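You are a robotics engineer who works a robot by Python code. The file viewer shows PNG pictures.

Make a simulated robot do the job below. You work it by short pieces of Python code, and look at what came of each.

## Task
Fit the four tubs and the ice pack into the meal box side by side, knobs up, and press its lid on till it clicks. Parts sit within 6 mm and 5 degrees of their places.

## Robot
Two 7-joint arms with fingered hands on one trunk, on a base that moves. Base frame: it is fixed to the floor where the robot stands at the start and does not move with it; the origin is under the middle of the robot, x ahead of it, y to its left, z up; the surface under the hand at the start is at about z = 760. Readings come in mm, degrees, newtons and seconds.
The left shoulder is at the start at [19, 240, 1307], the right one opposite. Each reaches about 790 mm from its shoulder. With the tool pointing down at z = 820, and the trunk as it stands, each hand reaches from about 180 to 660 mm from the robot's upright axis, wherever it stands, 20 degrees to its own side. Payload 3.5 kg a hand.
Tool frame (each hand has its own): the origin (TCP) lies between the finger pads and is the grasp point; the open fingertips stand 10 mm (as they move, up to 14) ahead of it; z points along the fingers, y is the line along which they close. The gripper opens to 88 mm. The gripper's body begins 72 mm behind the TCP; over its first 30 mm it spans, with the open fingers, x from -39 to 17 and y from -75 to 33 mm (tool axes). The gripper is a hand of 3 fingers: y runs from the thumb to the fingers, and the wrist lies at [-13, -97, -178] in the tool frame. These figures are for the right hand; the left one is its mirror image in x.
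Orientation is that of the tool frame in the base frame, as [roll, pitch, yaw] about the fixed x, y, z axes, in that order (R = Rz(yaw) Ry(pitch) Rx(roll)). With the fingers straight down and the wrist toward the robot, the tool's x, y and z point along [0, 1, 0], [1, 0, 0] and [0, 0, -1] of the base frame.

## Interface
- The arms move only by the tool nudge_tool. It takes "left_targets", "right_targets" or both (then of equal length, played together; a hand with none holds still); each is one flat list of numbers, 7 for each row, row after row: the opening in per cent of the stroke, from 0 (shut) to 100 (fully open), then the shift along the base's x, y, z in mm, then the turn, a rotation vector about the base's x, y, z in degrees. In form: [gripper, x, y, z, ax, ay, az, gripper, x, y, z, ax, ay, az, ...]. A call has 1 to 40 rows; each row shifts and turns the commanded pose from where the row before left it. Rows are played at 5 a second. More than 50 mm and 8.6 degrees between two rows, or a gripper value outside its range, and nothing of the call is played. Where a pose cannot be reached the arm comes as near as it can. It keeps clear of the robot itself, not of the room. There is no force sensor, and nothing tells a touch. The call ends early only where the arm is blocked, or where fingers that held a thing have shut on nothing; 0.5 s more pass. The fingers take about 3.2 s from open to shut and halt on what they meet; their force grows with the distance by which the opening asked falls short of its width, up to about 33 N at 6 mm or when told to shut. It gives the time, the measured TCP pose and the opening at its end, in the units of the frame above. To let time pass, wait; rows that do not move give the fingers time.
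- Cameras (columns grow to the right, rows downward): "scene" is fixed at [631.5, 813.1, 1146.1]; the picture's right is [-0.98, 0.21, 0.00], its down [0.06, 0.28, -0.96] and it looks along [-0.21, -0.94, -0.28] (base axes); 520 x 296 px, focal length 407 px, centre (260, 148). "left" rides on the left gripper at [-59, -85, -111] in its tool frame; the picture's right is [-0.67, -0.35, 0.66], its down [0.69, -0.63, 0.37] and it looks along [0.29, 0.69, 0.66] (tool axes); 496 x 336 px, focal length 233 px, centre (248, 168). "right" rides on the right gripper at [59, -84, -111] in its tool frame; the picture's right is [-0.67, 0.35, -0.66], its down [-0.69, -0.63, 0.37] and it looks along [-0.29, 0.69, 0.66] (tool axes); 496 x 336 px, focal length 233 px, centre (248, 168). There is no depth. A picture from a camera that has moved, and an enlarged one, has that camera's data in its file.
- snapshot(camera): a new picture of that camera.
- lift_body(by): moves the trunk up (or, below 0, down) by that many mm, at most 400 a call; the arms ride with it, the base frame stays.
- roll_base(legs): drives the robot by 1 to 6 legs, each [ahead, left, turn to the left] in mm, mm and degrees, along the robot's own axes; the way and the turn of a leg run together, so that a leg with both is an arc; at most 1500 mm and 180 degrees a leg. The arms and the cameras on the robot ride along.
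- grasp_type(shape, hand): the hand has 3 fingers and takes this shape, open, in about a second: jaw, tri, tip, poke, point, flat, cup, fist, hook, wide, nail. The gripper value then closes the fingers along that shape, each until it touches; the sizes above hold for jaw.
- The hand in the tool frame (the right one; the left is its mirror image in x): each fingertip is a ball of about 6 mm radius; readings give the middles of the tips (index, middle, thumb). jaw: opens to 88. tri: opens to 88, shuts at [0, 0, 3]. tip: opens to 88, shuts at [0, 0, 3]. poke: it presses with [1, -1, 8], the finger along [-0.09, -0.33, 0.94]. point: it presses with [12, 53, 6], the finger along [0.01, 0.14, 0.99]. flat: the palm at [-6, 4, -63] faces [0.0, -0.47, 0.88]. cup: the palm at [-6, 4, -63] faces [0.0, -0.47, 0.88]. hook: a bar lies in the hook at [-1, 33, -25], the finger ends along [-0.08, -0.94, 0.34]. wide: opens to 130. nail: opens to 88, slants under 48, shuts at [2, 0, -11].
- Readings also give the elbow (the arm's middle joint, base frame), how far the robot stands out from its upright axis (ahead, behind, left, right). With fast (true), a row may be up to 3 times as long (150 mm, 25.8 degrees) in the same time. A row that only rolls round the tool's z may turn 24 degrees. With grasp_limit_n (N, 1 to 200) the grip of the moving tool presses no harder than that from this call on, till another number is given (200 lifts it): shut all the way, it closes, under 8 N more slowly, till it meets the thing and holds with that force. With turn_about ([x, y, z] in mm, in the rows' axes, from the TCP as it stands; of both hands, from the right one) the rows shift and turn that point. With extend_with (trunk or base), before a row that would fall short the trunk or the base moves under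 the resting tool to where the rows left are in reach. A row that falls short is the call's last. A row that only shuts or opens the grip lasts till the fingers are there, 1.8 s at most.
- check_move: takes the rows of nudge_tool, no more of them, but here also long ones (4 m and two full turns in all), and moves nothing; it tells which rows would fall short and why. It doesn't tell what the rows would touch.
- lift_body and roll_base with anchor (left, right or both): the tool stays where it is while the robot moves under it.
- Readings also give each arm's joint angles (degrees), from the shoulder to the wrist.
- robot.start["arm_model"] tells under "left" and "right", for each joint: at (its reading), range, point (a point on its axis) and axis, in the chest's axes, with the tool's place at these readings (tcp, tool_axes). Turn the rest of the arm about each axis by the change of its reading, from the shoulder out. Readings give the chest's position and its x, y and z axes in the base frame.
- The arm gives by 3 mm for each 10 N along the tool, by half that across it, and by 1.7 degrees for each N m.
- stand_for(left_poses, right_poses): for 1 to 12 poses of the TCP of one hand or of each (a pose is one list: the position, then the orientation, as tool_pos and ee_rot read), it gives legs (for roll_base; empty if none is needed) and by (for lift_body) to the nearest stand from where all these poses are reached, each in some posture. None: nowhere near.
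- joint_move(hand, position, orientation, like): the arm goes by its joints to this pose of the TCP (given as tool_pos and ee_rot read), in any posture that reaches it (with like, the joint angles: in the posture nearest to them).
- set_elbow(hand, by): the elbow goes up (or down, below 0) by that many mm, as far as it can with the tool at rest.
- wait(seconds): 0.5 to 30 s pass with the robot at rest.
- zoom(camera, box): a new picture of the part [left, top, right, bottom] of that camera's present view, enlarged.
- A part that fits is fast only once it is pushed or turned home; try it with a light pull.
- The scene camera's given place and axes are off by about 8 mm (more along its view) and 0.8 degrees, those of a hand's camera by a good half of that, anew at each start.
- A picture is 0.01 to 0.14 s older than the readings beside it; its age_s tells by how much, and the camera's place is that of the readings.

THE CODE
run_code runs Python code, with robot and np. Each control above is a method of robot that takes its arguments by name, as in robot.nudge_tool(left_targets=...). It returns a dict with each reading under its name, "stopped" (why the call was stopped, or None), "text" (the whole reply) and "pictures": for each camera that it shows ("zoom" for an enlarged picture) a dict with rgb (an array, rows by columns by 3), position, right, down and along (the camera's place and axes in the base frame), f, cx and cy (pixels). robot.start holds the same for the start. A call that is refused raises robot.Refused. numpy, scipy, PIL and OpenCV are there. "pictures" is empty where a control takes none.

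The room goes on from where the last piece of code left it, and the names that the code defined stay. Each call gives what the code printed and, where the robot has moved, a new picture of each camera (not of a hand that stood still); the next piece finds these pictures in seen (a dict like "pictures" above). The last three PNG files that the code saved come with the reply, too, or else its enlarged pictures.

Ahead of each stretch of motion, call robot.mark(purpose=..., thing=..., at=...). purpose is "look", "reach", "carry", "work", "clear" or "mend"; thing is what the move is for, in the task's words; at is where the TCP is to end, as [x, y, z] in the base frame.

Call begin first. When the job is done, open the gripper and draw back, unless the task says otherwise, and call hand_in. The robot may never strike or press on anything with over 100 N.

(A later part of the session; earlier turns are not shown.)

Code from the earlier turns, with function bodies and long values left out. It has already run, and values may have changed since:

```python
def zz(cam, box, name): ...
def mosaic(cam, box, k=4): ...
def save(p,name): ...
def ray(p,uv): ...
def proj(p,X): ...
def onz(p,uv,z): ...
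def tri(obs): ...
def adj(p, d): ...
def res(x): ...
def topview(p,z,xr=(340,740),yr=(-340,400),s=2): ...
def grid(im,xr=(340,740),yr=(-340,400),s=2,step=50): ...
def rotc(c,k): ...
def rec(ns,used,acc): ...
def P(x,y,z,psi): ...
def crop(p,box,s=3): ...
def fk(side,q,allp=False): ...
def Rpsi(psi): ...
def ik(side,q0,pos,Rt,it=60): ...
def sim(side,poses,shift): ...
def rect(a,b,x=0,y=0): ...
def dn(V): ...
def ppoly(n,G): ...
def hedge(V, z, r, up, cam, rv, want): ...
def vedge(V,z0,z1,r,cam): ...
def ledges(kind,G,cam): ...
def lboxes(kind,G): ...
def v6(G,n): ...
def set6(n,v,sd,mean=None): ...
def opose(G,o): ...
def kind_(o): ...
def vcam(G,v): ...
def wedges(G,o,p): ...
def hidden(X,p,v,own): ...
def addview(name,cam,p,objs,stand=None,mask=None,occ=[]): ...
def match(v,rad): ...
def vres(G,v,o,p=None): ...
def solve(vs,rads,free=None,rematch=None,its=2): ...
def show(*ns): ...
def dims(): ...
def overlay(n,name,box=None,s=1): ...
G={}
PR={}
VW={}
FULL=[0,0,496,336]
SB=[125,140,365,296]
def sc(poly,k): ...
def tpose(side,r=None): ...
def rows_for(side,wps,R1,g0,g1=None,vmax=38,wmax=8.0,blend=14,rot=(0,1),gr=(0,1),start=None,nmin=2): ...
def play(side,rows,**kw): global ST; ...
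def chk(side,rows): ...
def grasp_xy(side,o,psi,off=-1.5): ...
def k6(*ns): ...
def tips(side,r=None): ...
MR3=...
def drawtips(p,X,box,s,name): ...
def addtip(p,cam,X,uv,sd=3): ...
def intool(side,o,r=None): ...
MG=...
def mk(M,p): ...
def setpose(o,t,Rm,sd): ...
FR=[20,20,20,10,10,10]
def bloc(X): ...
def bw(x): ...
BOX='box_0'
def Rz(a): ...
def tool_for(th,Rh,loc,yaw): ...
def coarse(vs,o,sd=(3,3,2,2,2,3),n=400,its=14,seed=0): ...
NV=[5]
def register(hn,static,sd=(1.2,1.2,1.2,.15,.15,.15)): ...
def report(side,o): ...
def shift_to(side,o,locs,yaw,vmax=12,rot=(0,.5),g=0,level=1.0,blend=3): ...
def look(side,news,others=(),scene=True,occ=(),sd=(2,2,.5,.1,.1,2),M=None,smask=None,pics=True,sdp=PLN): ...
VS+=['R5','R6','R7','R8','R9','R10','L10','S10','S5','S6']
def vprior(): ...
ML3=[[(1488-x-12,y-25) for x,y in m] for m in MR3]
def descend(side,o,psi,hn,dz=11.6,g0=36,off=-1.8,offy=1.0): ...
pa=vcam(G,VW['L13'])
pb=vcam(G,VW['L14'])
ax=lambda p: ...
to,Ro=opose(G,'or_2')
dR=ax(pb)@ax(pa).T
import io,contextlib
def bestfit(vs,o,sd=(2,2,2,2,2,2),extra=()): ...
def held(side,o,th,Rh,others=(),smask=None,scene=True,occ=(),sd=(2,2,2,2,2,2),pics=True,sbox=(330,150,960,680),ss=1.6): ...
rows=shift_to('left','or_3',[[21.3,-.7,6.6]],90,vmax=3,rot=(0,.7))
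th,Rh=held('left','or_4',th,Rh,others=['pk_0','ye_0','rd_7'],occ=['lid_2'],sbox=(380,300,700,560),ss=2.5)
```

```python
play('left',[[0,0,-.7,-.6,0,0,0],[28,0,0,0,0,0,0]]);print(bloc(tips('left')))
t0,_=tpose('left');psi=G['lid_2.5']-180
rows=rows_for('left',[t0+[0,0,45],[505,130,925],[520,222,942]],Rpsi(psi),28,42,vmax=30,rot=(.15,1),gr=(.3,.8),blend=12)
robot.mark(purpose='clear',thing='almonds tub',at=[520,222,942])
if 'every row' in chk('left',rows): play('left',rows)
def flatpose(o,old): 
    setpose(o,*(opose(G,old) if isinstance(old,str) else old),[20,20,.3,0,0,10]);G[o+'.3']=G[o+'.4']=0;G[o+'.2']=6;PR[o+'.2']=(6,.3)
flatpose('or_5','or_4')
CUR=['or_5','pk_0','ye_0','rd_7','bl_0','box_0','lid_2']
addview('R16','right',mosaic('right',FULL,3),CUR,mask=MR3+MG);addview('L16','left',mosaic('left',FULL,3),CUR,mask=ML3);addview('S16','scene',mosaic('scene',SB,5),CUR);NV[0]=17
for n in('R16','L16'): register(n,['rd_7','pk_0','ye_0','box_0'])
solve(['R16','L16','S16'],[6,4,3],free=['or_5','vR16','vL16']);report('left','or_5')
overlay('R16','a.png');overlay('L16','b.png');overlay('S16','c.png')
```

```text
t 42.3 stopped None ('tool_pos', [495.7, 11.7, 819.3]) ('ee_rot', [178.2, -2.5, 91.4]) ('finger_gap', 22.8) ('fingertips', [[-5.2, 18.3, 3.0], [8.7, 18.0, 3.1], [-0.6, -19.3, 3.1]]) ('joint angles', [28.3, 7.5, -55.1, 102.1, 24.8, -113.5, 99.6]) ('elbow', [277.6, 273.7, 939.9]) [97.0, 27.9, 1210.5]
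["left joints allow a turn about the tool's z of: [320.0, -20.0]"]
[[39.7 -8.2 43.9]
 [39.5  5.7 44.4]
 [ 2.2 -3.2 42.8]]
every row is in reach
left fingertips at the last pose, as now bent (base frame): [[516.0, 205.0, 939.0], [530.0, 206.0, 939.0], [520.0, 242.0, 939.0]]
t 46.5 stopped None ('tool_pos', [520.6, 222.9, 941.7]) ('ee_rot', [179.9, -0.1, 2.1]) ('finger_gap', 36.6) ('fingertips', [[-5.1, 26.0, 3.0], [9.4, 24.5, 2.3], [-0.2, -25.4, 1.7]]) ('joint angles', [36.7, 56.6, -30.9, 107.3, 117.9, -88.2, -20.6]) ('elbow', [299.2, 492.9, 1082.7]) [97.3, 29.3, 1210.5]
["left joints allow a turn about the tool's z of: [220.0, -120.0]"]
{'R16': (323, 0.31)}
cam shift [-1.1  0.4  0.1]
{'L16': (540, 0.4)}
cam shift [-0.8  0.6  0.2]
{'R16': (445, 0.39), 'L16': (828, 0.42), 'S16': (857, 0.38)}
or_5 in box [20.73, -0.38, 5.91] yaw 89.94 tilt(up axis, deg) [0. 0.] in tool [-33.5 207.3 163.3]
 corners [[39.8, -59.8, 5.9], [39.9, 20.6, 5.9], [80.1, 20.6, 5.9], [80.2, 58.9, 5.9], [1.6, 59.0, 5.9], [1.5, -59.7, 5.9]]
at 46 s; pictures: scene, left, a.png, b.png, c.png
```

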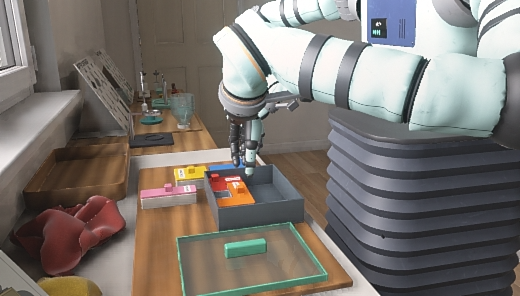

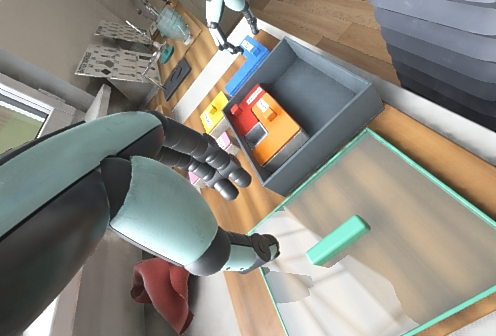

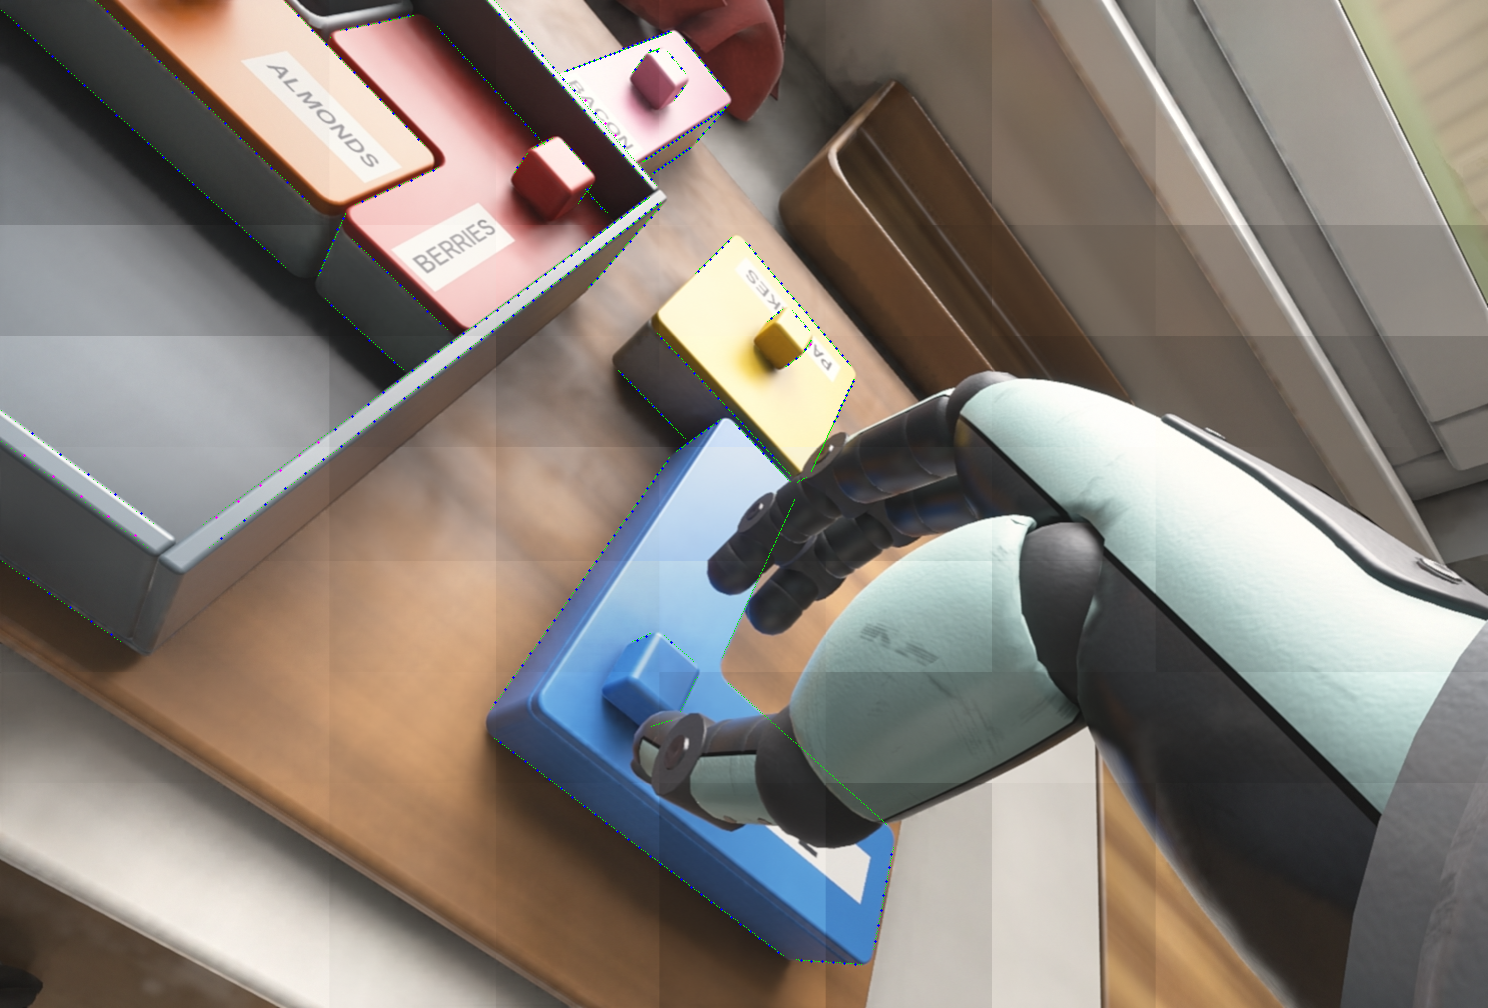

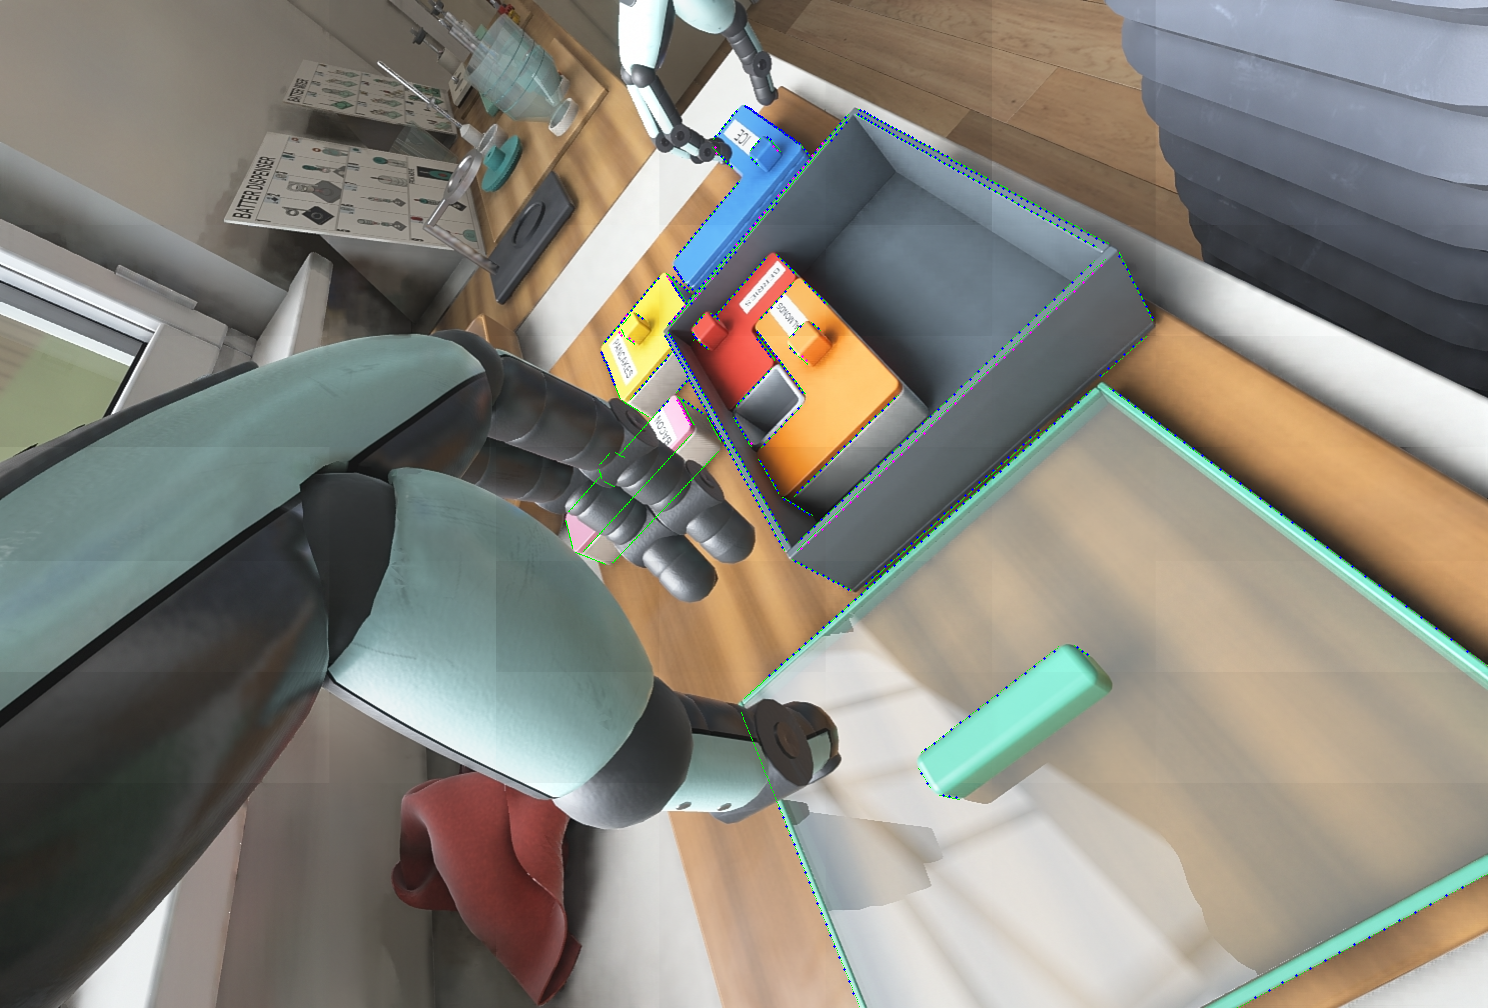

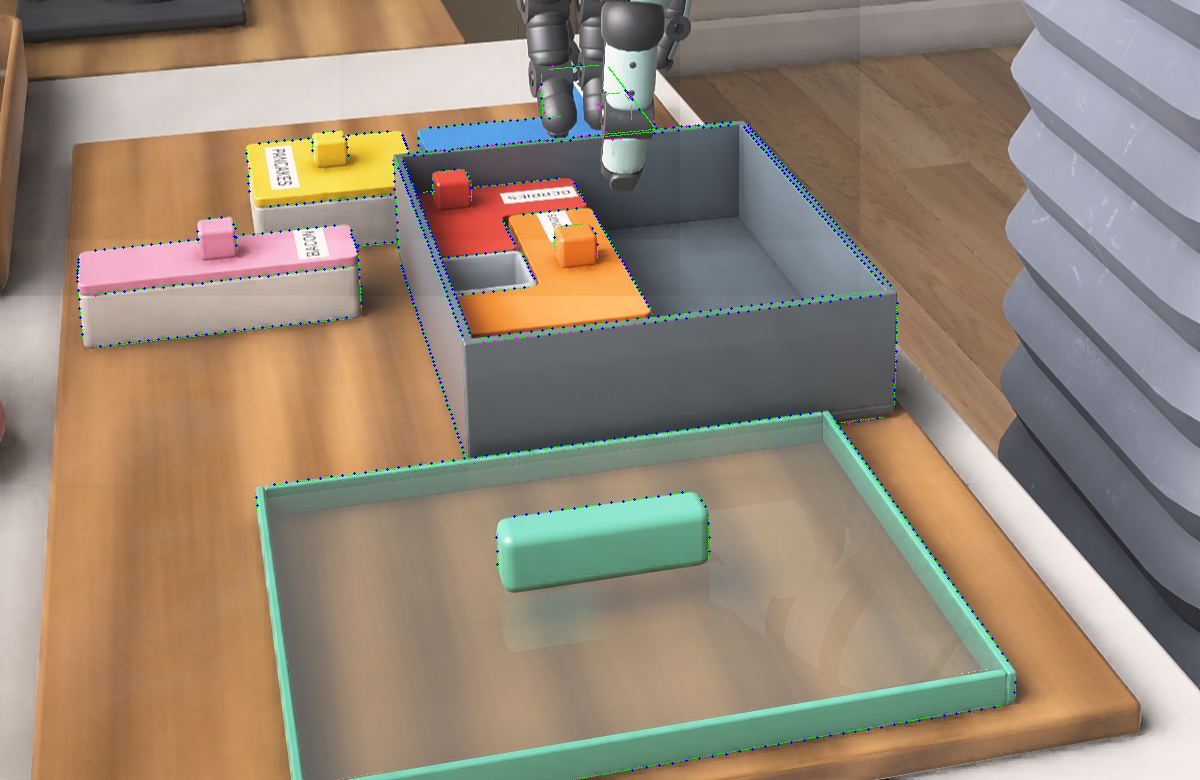

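```python
VS+=['R16','L16','L12','L13','S13'];vprior();solve(VS,[3],rematch=[]);dims();show('bl_0','box_0');c=G['c']
t0,_=tpose('right');tb=bw([-.5*c-6,2*c+2,47])
t=chk('right',rows_for('right',[[t0[0],t0[1],813],[t0[0],t0[1],900],[tb[0],tb[1],900],tb],None,0,vmax=45,blend=0))
if 'every row' in t:
    robot.mark(purpose='reach',thing='ice pack',at=[442,-171,814])
    aim=descend('right','bl_0',G['bl_0.5'],'R16',dz=11.3)
    e=aim-tpose('right')[0];print(e)
    addview('R17','right',mosaic('right',FULL,3),CUR,mask=MR3+MG);NV[0]=18;register('R17',CUR);overlay('R17','a.png',box=(450,400,950,900),s=2)
```

```text
{'S0': (1036, 0.36), 'R0': (810, 0.31), 'L0': (771, 0.26), 'R1': (603, 0.32), 'L1': (551, 0.48), 'R2': (504, 0.25), 'L2': (292, 0.33), 'S2': (669, 0.31), 'R3': (94, 0.3), 'R5': (359, 0.39), 'R6': (383, 0.38), 'R7': (320, 0.35), 'R8': (316, 0.36), 'R9': (312, 0.38), 'R10': (581, 0.38), 'L10': (476, 0.24), 'S10': (974, 0.35), 'S5': (105, 0.24), 'S6': (98, 0.28), 'L11': (509, 0.35), 'R16': (445, 0.25), 'L16': (828, 0.34), 'L12': (413, 0.41), 'L13': (402, 0.31), 'S13': (122, 0.23)}
{'zb': 772.78, 'c': 40.16, 'g': 1.87, 'kw': 16.01, 'h': 29.48, 'rt': 1.18, 'rb': 0.03, 'lt': 4.77, 'rv': 3.49, 'kh': 13.95, 'kr': 2.35, 'bx': 169.23, 'by': 209.35, 'bt': 3.45, 'bh': 53.43, 'cw': 38.61, 'cx': 60.56, 'ch': 35.32, 'lx': 177.77, 'ly': 217.36, 'lh': 10.86, 'hx': 15.52, 'hy': 69.45, 'hh': 33.17, 'hr': 3.31}
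bl_0 [442.72, -172.87, 0.0, 0.0, 0.0, 2.09] +- [0.29, 0.31, 0.0, 0.0, 0.0, 0.09]
box_0 [474.38, 13.67, 0.0, 0.0, 0.0, 1.99] +- [0.24, 0.26, 0.0, 0.0, 0.0, 0.07]
every row is in reach
right fingertips at the last pose, as now bent (base frame): [[467.0, 102.0, 817.0], [468.0, 88.0, 817.0], [423.0, 95.0, 817.0]]
seen tcp [ 440.6 -170.7  838.6] aim [ 443.6 -171. ] 813.5580304656019
t 47.8 stopped None ('tool_pos', [444.6, -170.6, 813.1]) ('ee_rot', [179.9, -0.2, 92.2]) ('finger_gap', 25.2) ('fingertips', [[4.8, 19.1, 3.4], [-8.8, 20.1, 3.5], [0.4, -19.4, 2.3]]) ('joint angles', [59.4, 63.3, -102.8, 130.9, 28.0, -81.7, 132.1]) ('elbow', [341.6, -435.3, 1143.8]) [97.3, 29.3, 1210.5]
["right joints allow a turn about the tool's z of: [40.0, -320.0]"]
[-2.3 -2.  40.3] [[ 21.1   7.   37. ]
 [ 22.1  -6.6  36.8]
 [-17.4   2.6  38. ]]
[-1.  -0.4  0.5]
{'R17': (394, 0.32)}
cam shift [ 0.5 -0.4  1.7]
at 48 s; pictures: scene, right, a.png
```

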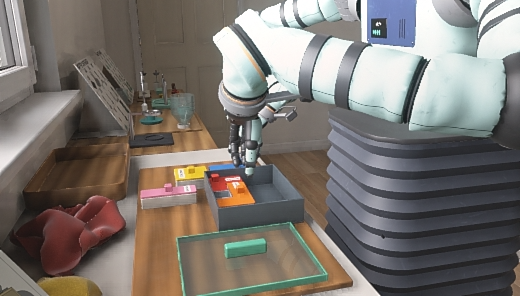

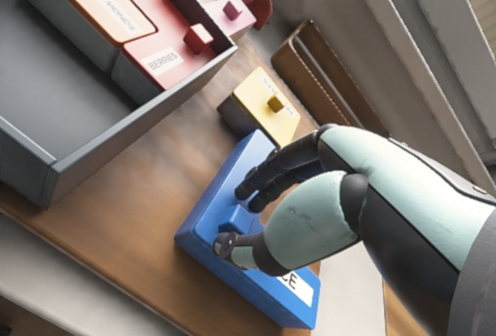

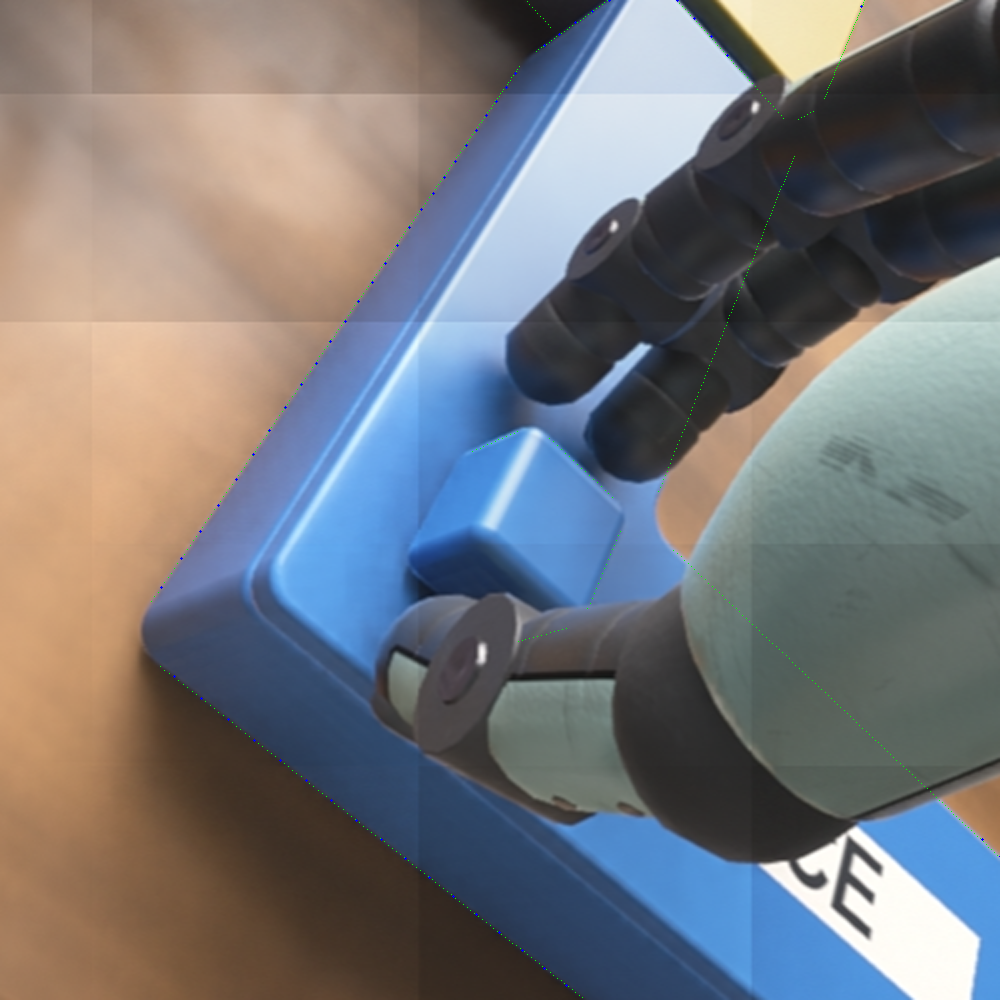

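```python
play('right',[[26,-1.5,0,-.6,0,0,0],[0,0,0,0,0,0,0]],grasp_limit_n=20)
th,Rh=intool('right','bl_0')
robot.mark(purpose='carry',thing='ice pack',at=[451,95,820])
t0,_=tpose('right')
play('right',rows_for('right',[t0+[-1,0,22]],None,0,vmax=10))
th,Rh=held('right','bl_1',th,Rh,others=['pk_0','ye_0','rd_7','or_5'],occ=['lid_2'],sd=(2,2,2,4,4,3),sbox=(380,150,800,450),ss=2)
```

```text
t 49.7 stopped None ('tool_pos', [444.3, -170.7, 813.4]) ('ee_rot', [179.9, -0.2, 92.2]) ('finger_gap', 8.1) ('fingertips', [[3.3, 6.5, 3.5], [-10.0, 8.0, 3.4], [0.4, -15.2, 2.6]]) ('joint angles', [59.2, 63.2, -102.8, 131.0, 27.9, -82.0, 132.2]) ('elbow', [336.9, -431.9, 1142.2]) [97.4, 29.4, 1210.5]
["right joints allow a turn about the tool's z of: [40.0, -320.0]"]
t 51.2 stopped None ('tool_pos', [443.2, -170.3, 834.9]) ('ee_rot', [180.0, -0.3, 92.2]) ('finger_gap', 8.3) ('fingertips', [[3.5, 8.3, 3.7], [-9.8, 8.9, 3.4], [0.1, -14.4, 2.5]]) ('joint angles', [60.8, 65.5, -101.5, 134.7, 31.2, -83.6, 131.5]) ('elbow', [339.6, -436.1, 1156.8]) [97.5, 29.1, 1210.5]
["right joints allow a turn about the tool's z of: [40.0, -320.0]"]
{'R18': (394, 0.44)}
cam shift [0.3 0.2 0.9]
scores [40.9, 112.0, 112.0, 112.0]
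{'R18': (472, 0.4), 'S18': (53, 0.3)}
bl_1 in box [-43.34, -183.99, 21.94] yaw -0.67 tilt(up axis, deg) [ 2.8 -4.6] in tool [-1.4 -5.8 40.2]
 corners [[-64.0, -282.9, 15.0], [-25.8, -283.4, 13.1], [-24.5, -203.3, 19.5], [55.7, -204.2, 15.4], [56.3, -166.1, 18.4], [-62.2, -164.7, 24.4]]
at 51 s; pictures: scene, right, a.png, b.png
```

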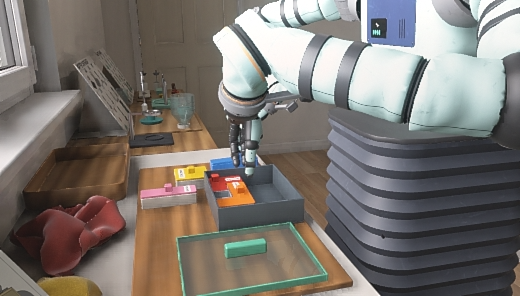

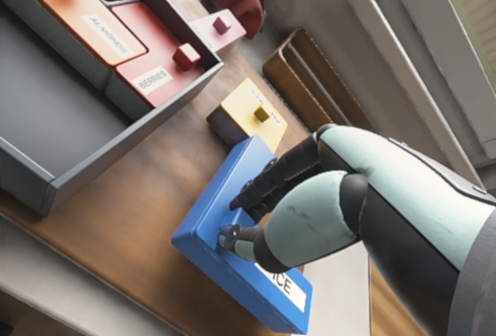

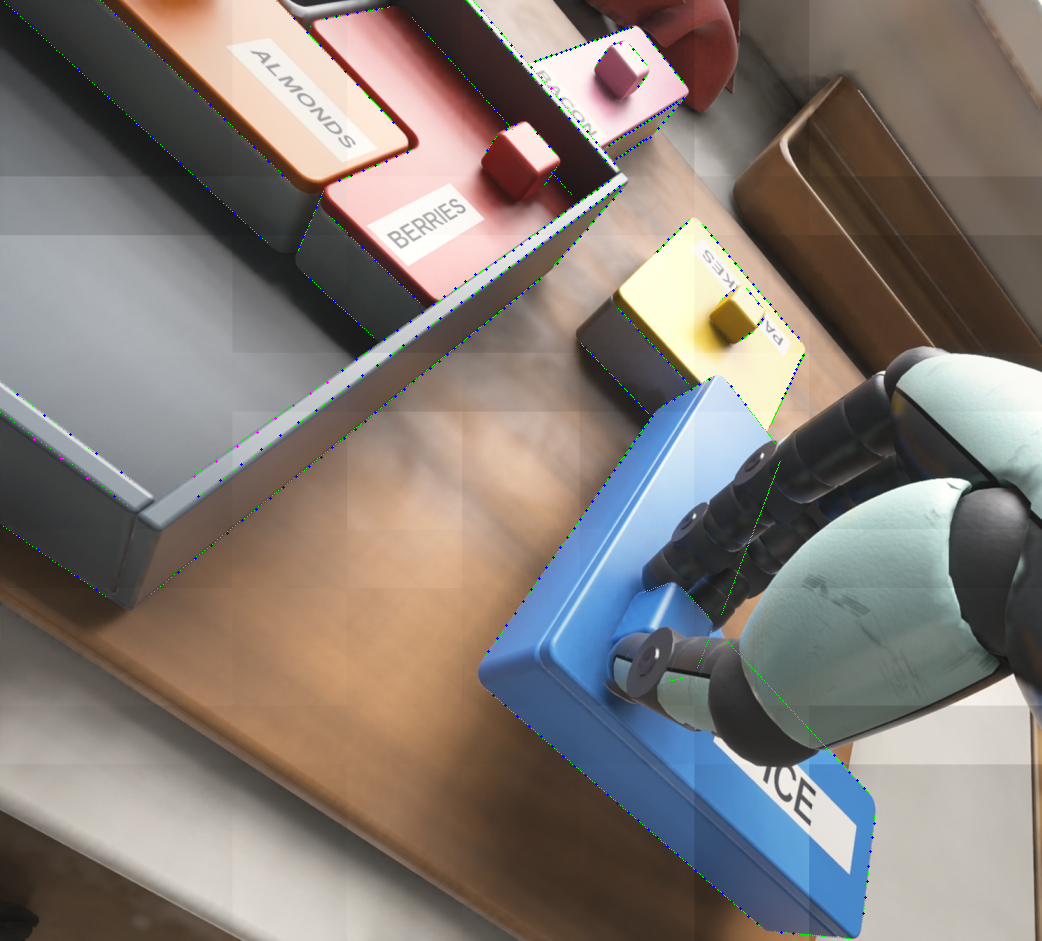

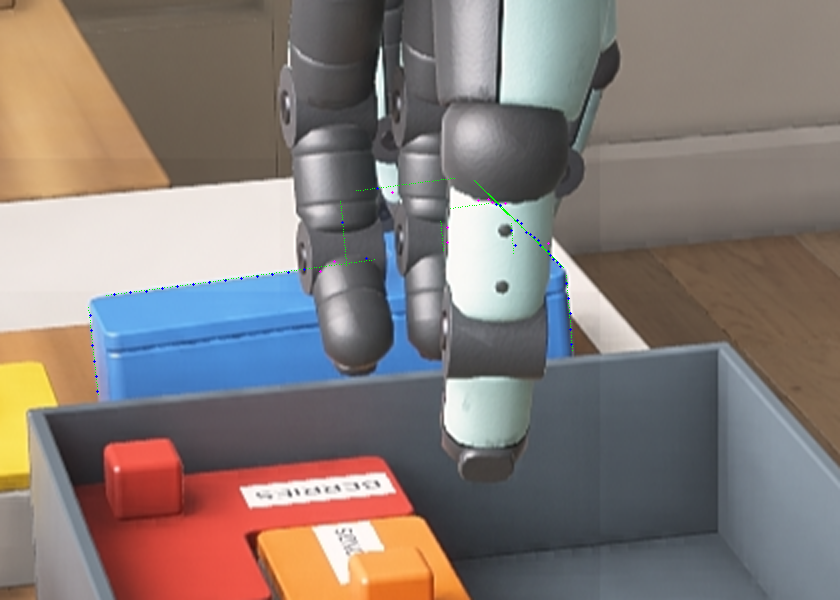

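```python
rows=shift_to('right','bl_1',[[-43,-184,68],[-41,-160,78],[-28,60,76],[-27,80,62]],0,vmax=26,rot=(0,.3),blend=9)
if 'every row' in chk('right',rows):
    play('right',rows)
    SML=[[(510,0),(510,230),(540,340),(595,340),(600,395),(650,395),(670,230),(720,0)]]
    th,Rh=held('right','bl_2',th,Rh,others=['rd_7','or_5','lid_2'],sd=(2,2,2,3,3,2),smask=SML)
```

```text
every row is in reach
right fingertips at the last pose, as now bent (base frame): [[455.0, 100.0, 871.0], [457.0, 88.0, 873.0], [433.0, 96.0, 872.0]]
t 55.1 stopped None ('tool_pos', [448.9, 97.9, 875.8]) ('ee_rot', [177.0, 4.6, 92.7]) ('finger_gap', 8.4) ('fingertips', [[2.6, 8.0, 3.5], [-8.9, 8.3, 2.9], [-1.3, -14.9, 2.7]]) ('joint angles', [73.0, 11.4, -89.8, 108.1, 72.0, -126.0, 152.4]) ('elbow', [430.0, -174.5, 1097.7]) [97.8, 30.4, 1210.7]
["right joints allow a turn about the tool's z of: [10.0, -90.0]"]
{'R19': (358, 0.69)}
cam shift [-0.4  0.4  0.2]
scores [101.0, 150.5, 150.5, 150.5]
{'R19': (439, 0.62), 'S19': (90, 0.34)}
bl_2 in box [-26.99, 81.6, 62.2] yaw 0.11 tilt(up axis, deg) [ 0.7 -1. ] in tool [-0.1 -6.6 40.7]
 corners [[-46.0, -17.9, 60.7], [-7.7, -17.8, 60.2], [-7.8, 62.5, 61.6], [72.5, 62.6, 60.7], [72.4, 100.9, 61.4], [-46.2, 100.7, 62.8]]
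at 55 s; pictures: scene, right, a.png, b.png
```

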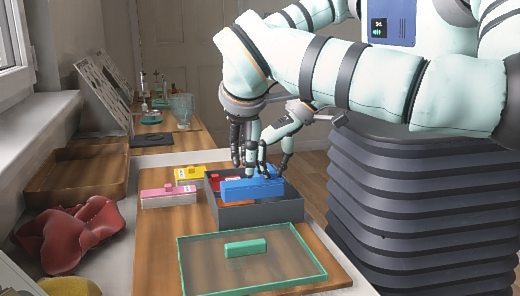

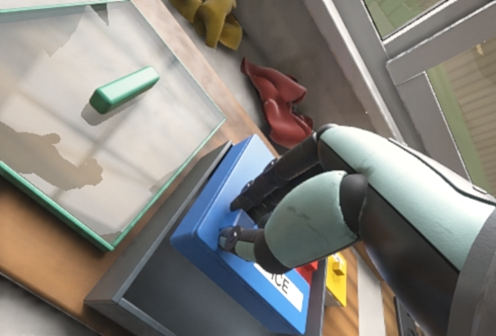

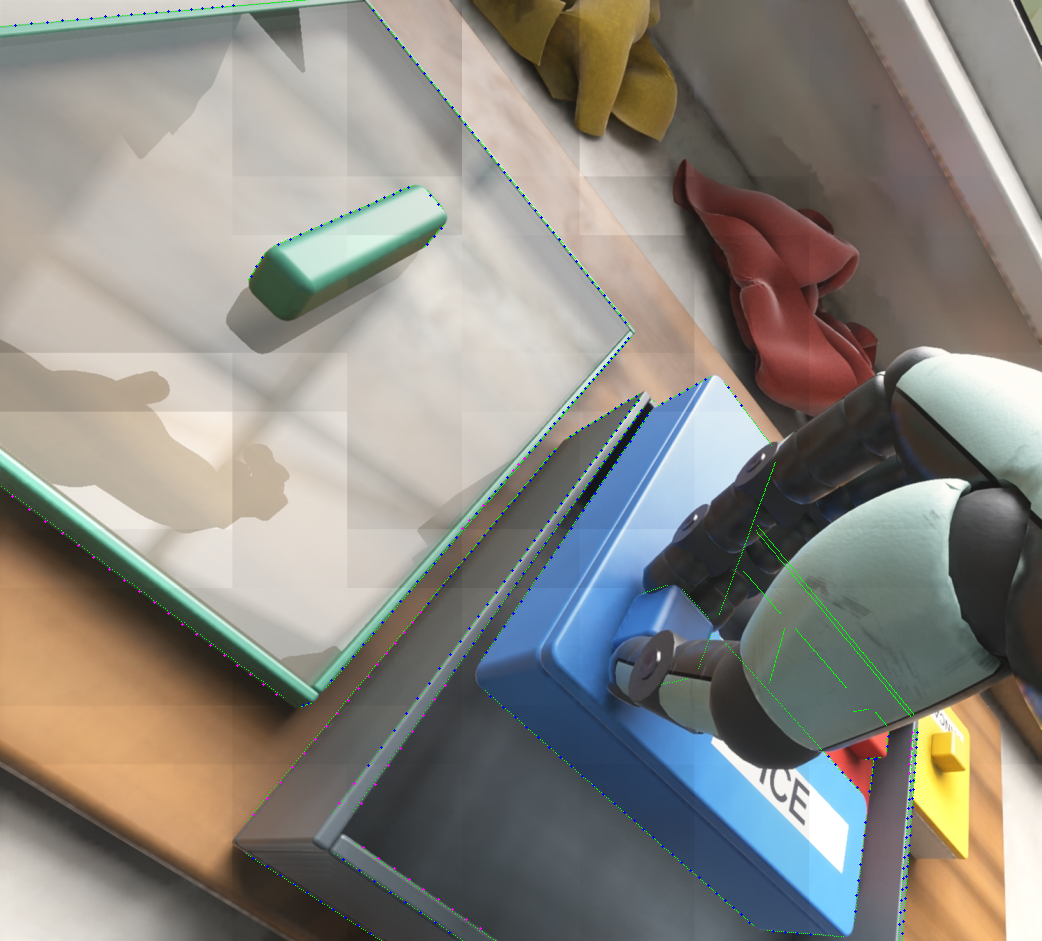

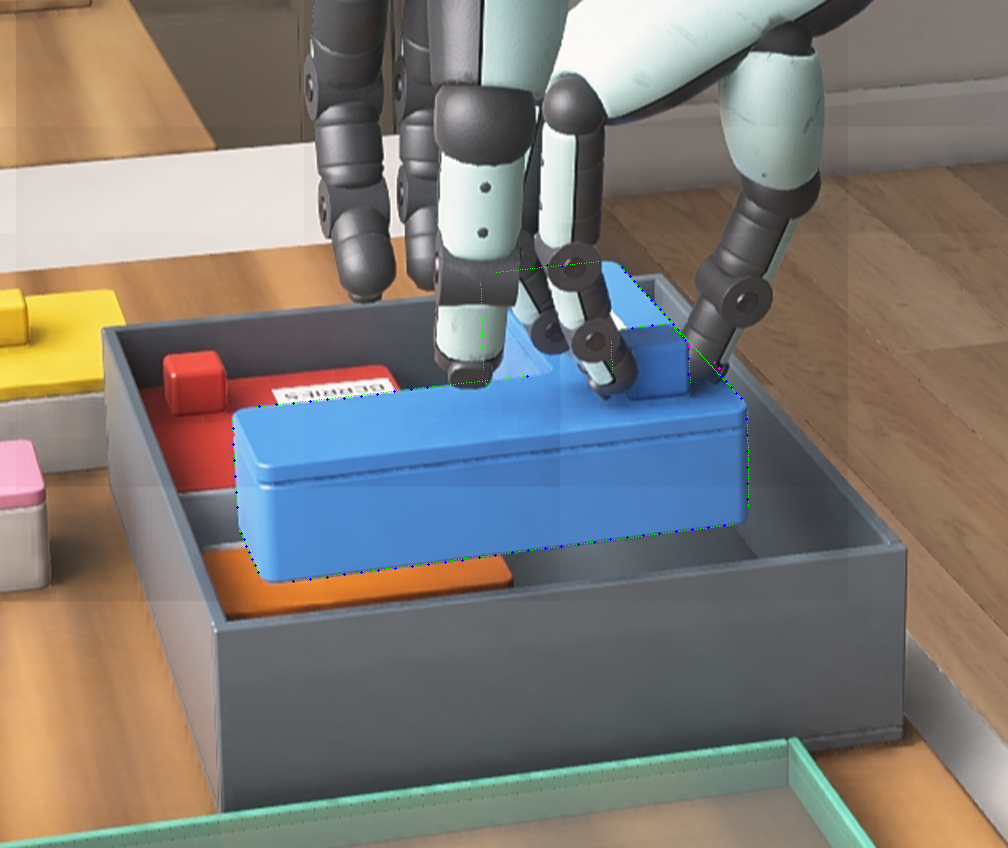

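```python
rows=shift_to('right','bl_2',[[-26.5,79,58],[-26,79,50],[-25,79.8,40]],0,vmax=8,rot=(0,.3),blend=2)
play('right',rows)
th,Rh=held('right','bl_3',th,Rh,others=['rd_7','or_5','lid_2'],smask=SML)
```

```text
t 56.6 stopped None ('tool_pos', [449.6, 95.3, 852.1]) ('ee_rot', [176.4, 5.4, 92.7]) ('finger_gap', 8.4) ('fingertips', [[2.6, 8.0, 3.5], [-8.9, 8.3, 2.9], [-1.3, -14.9, 2.7]]) ('joint angles', [71.0, 10.3, -92.5, 105.3, 67.6, -123.6, 151.4]) ('elbow', [421.6, -174.6, 1088.6]) [97.8, 30.4, 1210.7]
["right joints allow a turn about the tool's z of: [20.0, -90.0]"]
{'R20': (332, 0.44)}
cam shift [-0.8  0.   0.7]
scores [100.7, 100.8, 100.8, 100.8]
{'R20': (378, 0.4), 'S20': (66, 0.26)}
bl_3 in box [-27.11, 79.64, 38.64] yaw 0.11 tilt(up axis, deg) [-0.1 -0.3] in tool [ 1.1 -7.8 40.4]
 corners [[-46.1, -19.9, 38.1], [-7.8, -19.8, 38.1], [-7.9, 60.5, 38.6], [72.4, 60.7, 38.7], [72.3, 99.0, 38.9], [-46.3, 98.7, 38.7]]
at 57 s; pictures: scene, right, a.png, b.png
```

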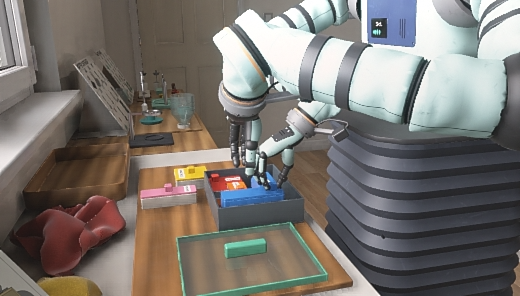

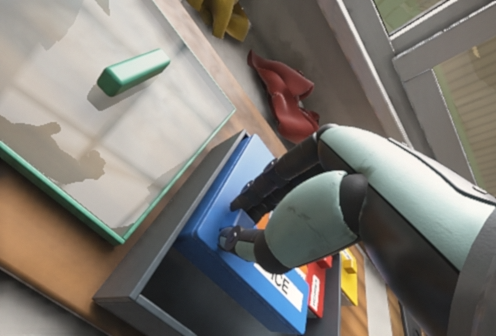

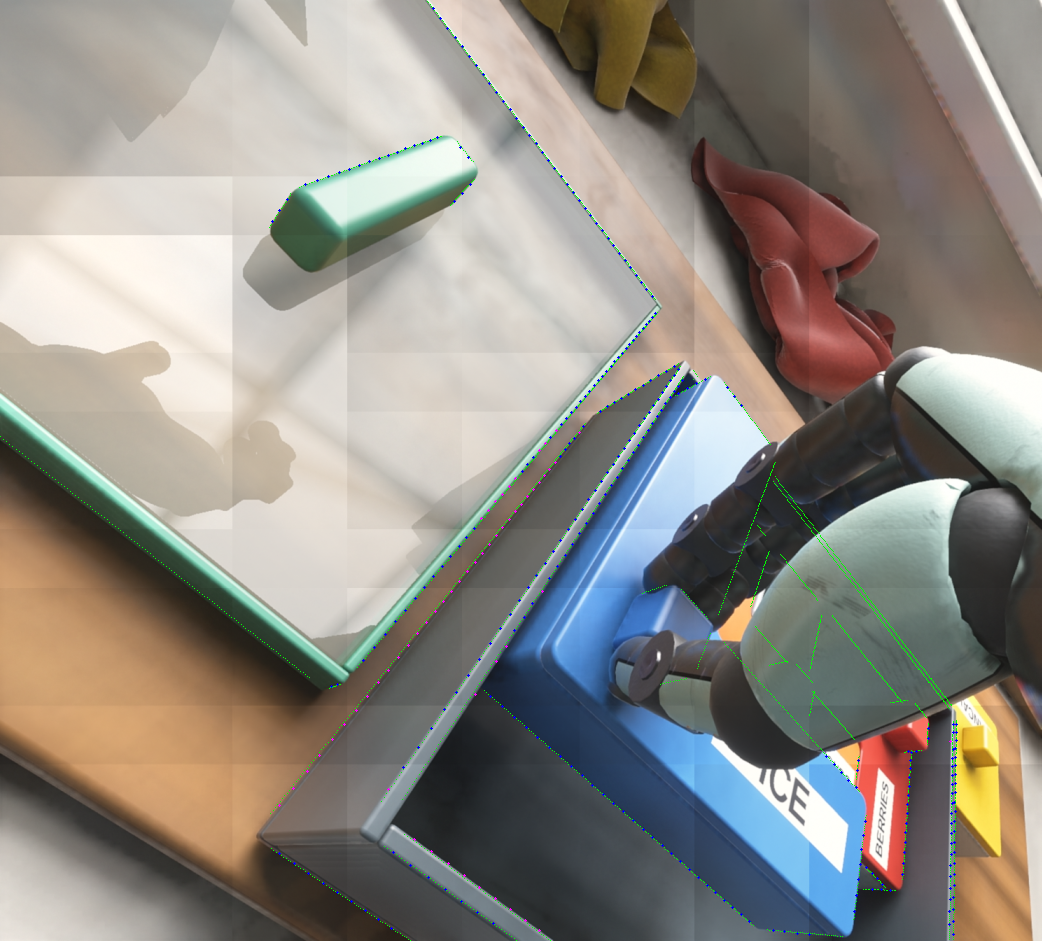

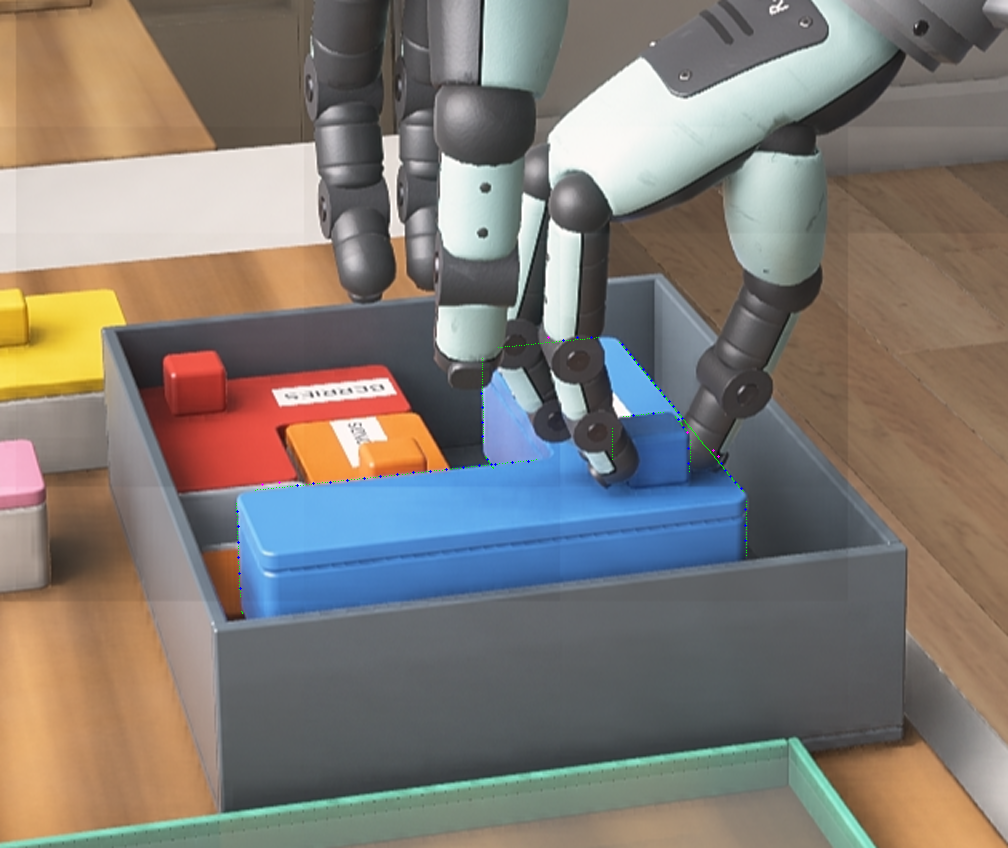

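```python
rows=shift_to('right','bl_3',[[-26.5,80.1,34],[-24,80.4,12],[-20.3,80.5,8]],0,vmax=8,rot=(0,.3),blend=2)
play('right',rows)
th,Rh=held('right','bl_4',th,Rh,others=['rd_7','or_5','lid_2'],smask=SML)
```

```text
t 58.1 stopped None ('tool_pos', [456.3, 97.1, 822.4]) ('ee_rot', [176.7, 5.9, 92.7]) ('finger_gap', 8.4) ('fingertips', [[2.6, 8.0, 3.5], [-8.9, 8.3, 2.9], [-1.3, -14.9, 2.7]]) ('joint angles', [69.0, 8.9, -95.0, 99.4, 61.8, -116.8, 147.0]) ('elbow', [417.4, -169.7, 1075.7]) [97.9, 30.5, 1210.7]
["right joints allow a turn about the tool's z of: [40.0, -110.0]"]
{'R21': (332, 0.45)}
cam shift [ 0.7  0.3 -0.7]
scores [57.5, 77.5, 77.8, 77.6]
{'R21': (372, 0.38), 'S21': (42, 0.17)}
bl_4 in box [-19.06, 81.0, 8.06] yaw 0.39 tilt(up axis, deg) [0.1 0.1] in tool [ 1.3 -6.3 41.4]
 corners [[-37.5, -18.6, 8.3], [0.8, -18.3, 8.2], [0.2, 62.0, 8.1], [80.5, 62.5, 7.9], [80.3, 100.8, 7.9], [-38.3, 100.0, 8.1]]
at 58 s; pictures: scene, right, a.png, b.png
```

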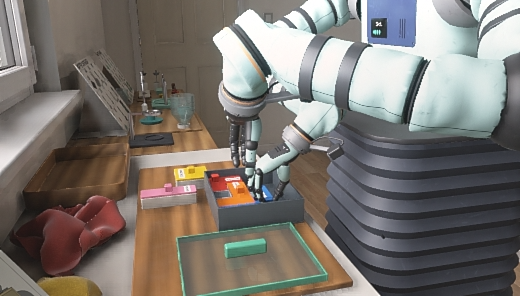

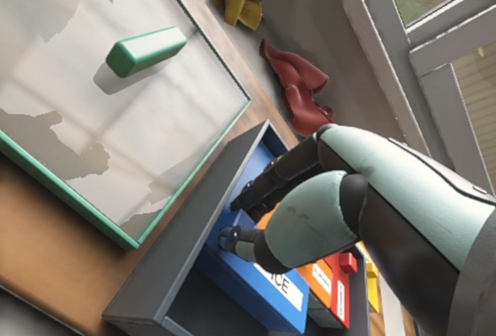

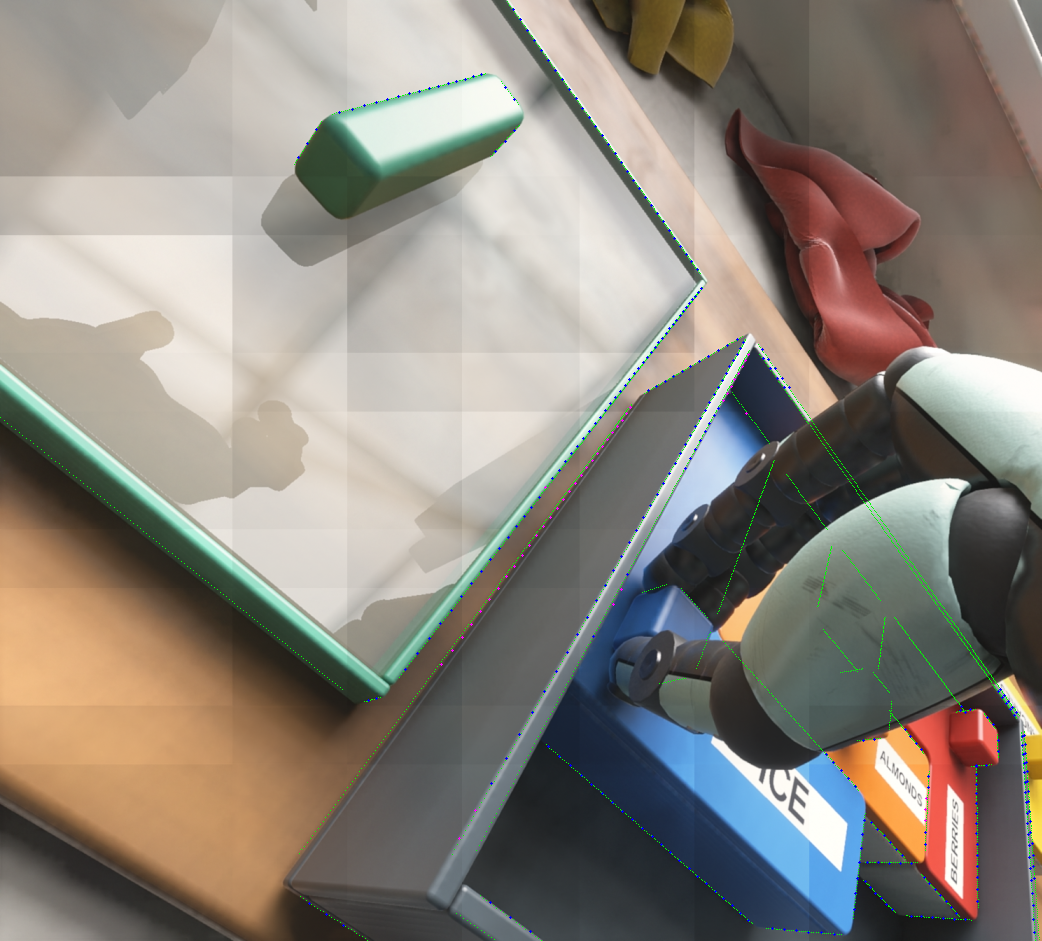

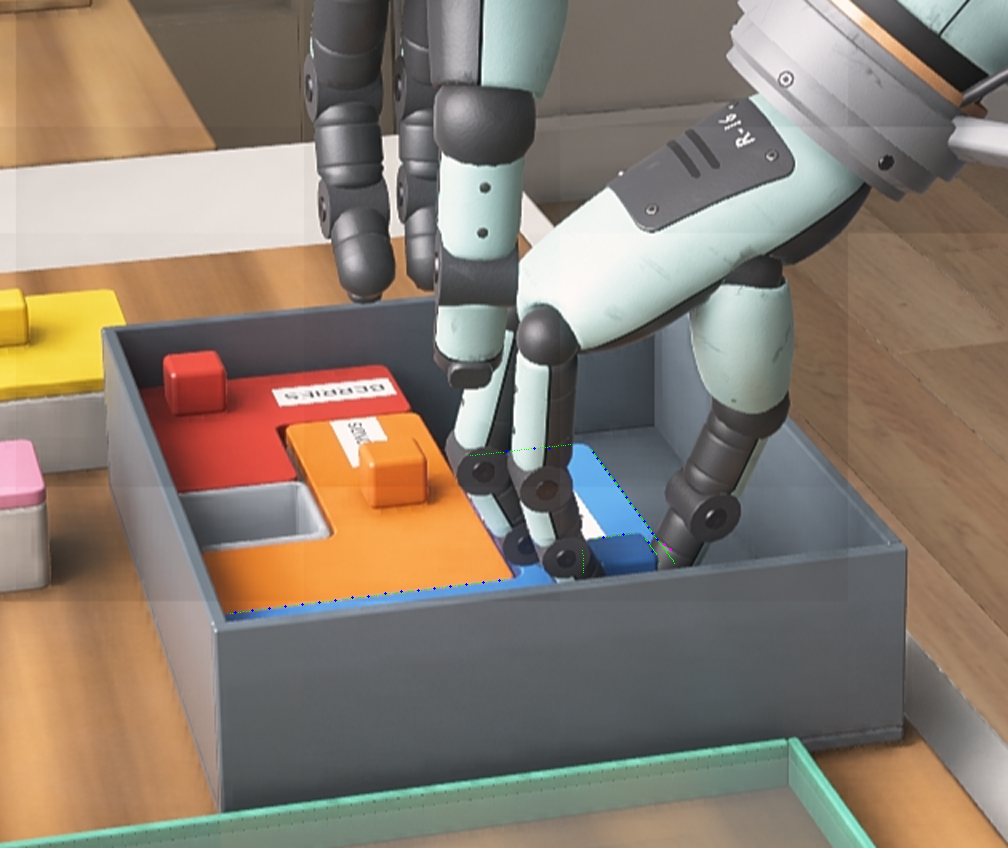

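```python
play('right',[[0,0,0,-1.7,0,0,-.2],[0,0,0,0,0,0,0],[27,0,0,0,0,0,0]]);print(bloc(tips('right')))
t0,_=tpose('right');psi=G['ye_0.5'];xy=grasp_xy('right','ye_0',psi,-1.8)+[1,0]
rows=rows_for('right',[t0+[-1,0,40],[xy[0]-5,xy[1]+12,860],[*xy,838]],Rpsi(psi),27,36,vmax=32,rot=(.1,.6),gr=(.3,.7),blend=9)
robot.mark(purpose='reach',thing='pancakes tub',at=[float(xy[0]),float(xy[1]),814])
if 'every row' in chk('right',rows): play('right',rows)
def survey(new,CUR,static,left=True):
    i=NV[0];NV[0]+=1;vs=['R%d'%i,'L%d'%i,'S%d'%i]
    addview(vs[0],'right',mosaic('right',FULL,3),CUR,mask=MR3+MG);addview(vs[1],'left',mosaic('left',FULL,3),CUR,mask=ML3)
    addview(vs[2],'scene',mosaic('scene',[125,100,365,296],5),CUR,mask=SML)
    for n in vs[:2]: register(n,static)
    solve(vs,[6,4,3],free=[*new,'v'+vs[0],'v'+vs[1]])
    for o in new: report('right',o)
    overlay(vs[0],'a.png',box=(0,0,1100,1008),s=.9);overlay(vs[1],'b.png',box=(550,50,1250,700),s=1.5);overlay(vs[2],'c.png',box=(30,200,1050,900))
    return vs
flatpose('bl_5','bl_4');flatpose('or_6','or_5')
CUR=['or_6','pk_0','ye_0','rd_7','bl_5','box_0','lid_2']
vs=survey(['bl_5','or_6'],CUR,['pk_0','ye_0','rd_7','box_0'])
```

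```text
t 59.7 stopped None ('tool_pos', [455.5, 99.0, 820.8]) ('ee_rot', [176.6, 6.0, 92.6]) ('finger_gap', 23.0) ('fingertips', [[4.6, 18.1, 4.1], [-9.5, 17.8, 3.7], [0.4, -19.6, 2.9]]) ('joint angles', [68.9, 8.8, -95.1, 99.2, 61.6, -116.8, 147.0]) ('elbow', [415.4, -169.5, 1074.0]) [97.6, 30.4, 1210.7]
["right joints allow a turn about the tool's z of: [40.0, -110.0]"]
[[  2.4  90.4  44.5]
 [  2.2  76.4  46.4]
 [-35.3  85.7  43.9]]
every row is in reach
right fingertips at the last pose, as now bent (base frame): [[608.0, -144.0, 833.0], [608.0, -158.0, 834.0], [571.0, -149.0, 834.0]]
t 63.5 stopped None ('tool_pos', [589.2, -147.5, 835.8]) ('ee_rot', [179.9, 0.0, 91.7]) ('finger_gap', 29.9) ('fingertips', [[4.7, 21.8, 4.1], [-9.7, 21.4, 2.6], [0.4, -22.5, 2.7]]) ('joint angles', [67.9, 55.5, -91.8, 107.4, 45.3, -66.6, 110.2]) ('elbow', [382.8, -390.5, 1156.9]) [98.2, 30.2, 1209.8]
["right joints allow a turn about the tool's z of: [60.0, -350.0]"]
{'R22': (238, 0.32)}
cam shift [ 0.1 -1.4 -0.1]
{'L22': (544, 0.41)}
cam shift [-0.8 -0.   0.3]
{'R22': (238, 0.32), 'L22': (809, 0.34), 'S22': (828, 0.38)}
bl_5 in box [-19.49, 80.81, 5.95] yaw 0.37 tilt(up axis, deg) [0. 0.] in tool [ 245.2 -130.    56.8]
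 corners [[-38.0, -18.8, 6.0], [0.3, -18.5, 6.0], [-0.2, 61.8, 6.0], [80.1, 62.3, 6.0], [79.9, 100.6, 6.0], [-38.8, 99.8, 6.0]]
or_6 in box [20.72, -0.36, 5.97] yaw 90.15 tilt(up axis, deg) [0. 0.] in tool [164.2 -89.4  56.9]
 corners [[40.0, -59.6, 6.0], [39.8, 20.7, 6.0], [80.0, 20.8, 6.0], [79.9, 59.1, 6.0], [1.4, 58.9, 6.0], [1.7, -59.7, 6.0]]
at 64 s; pictures: scene, right, a.png, b.png, c.png
```

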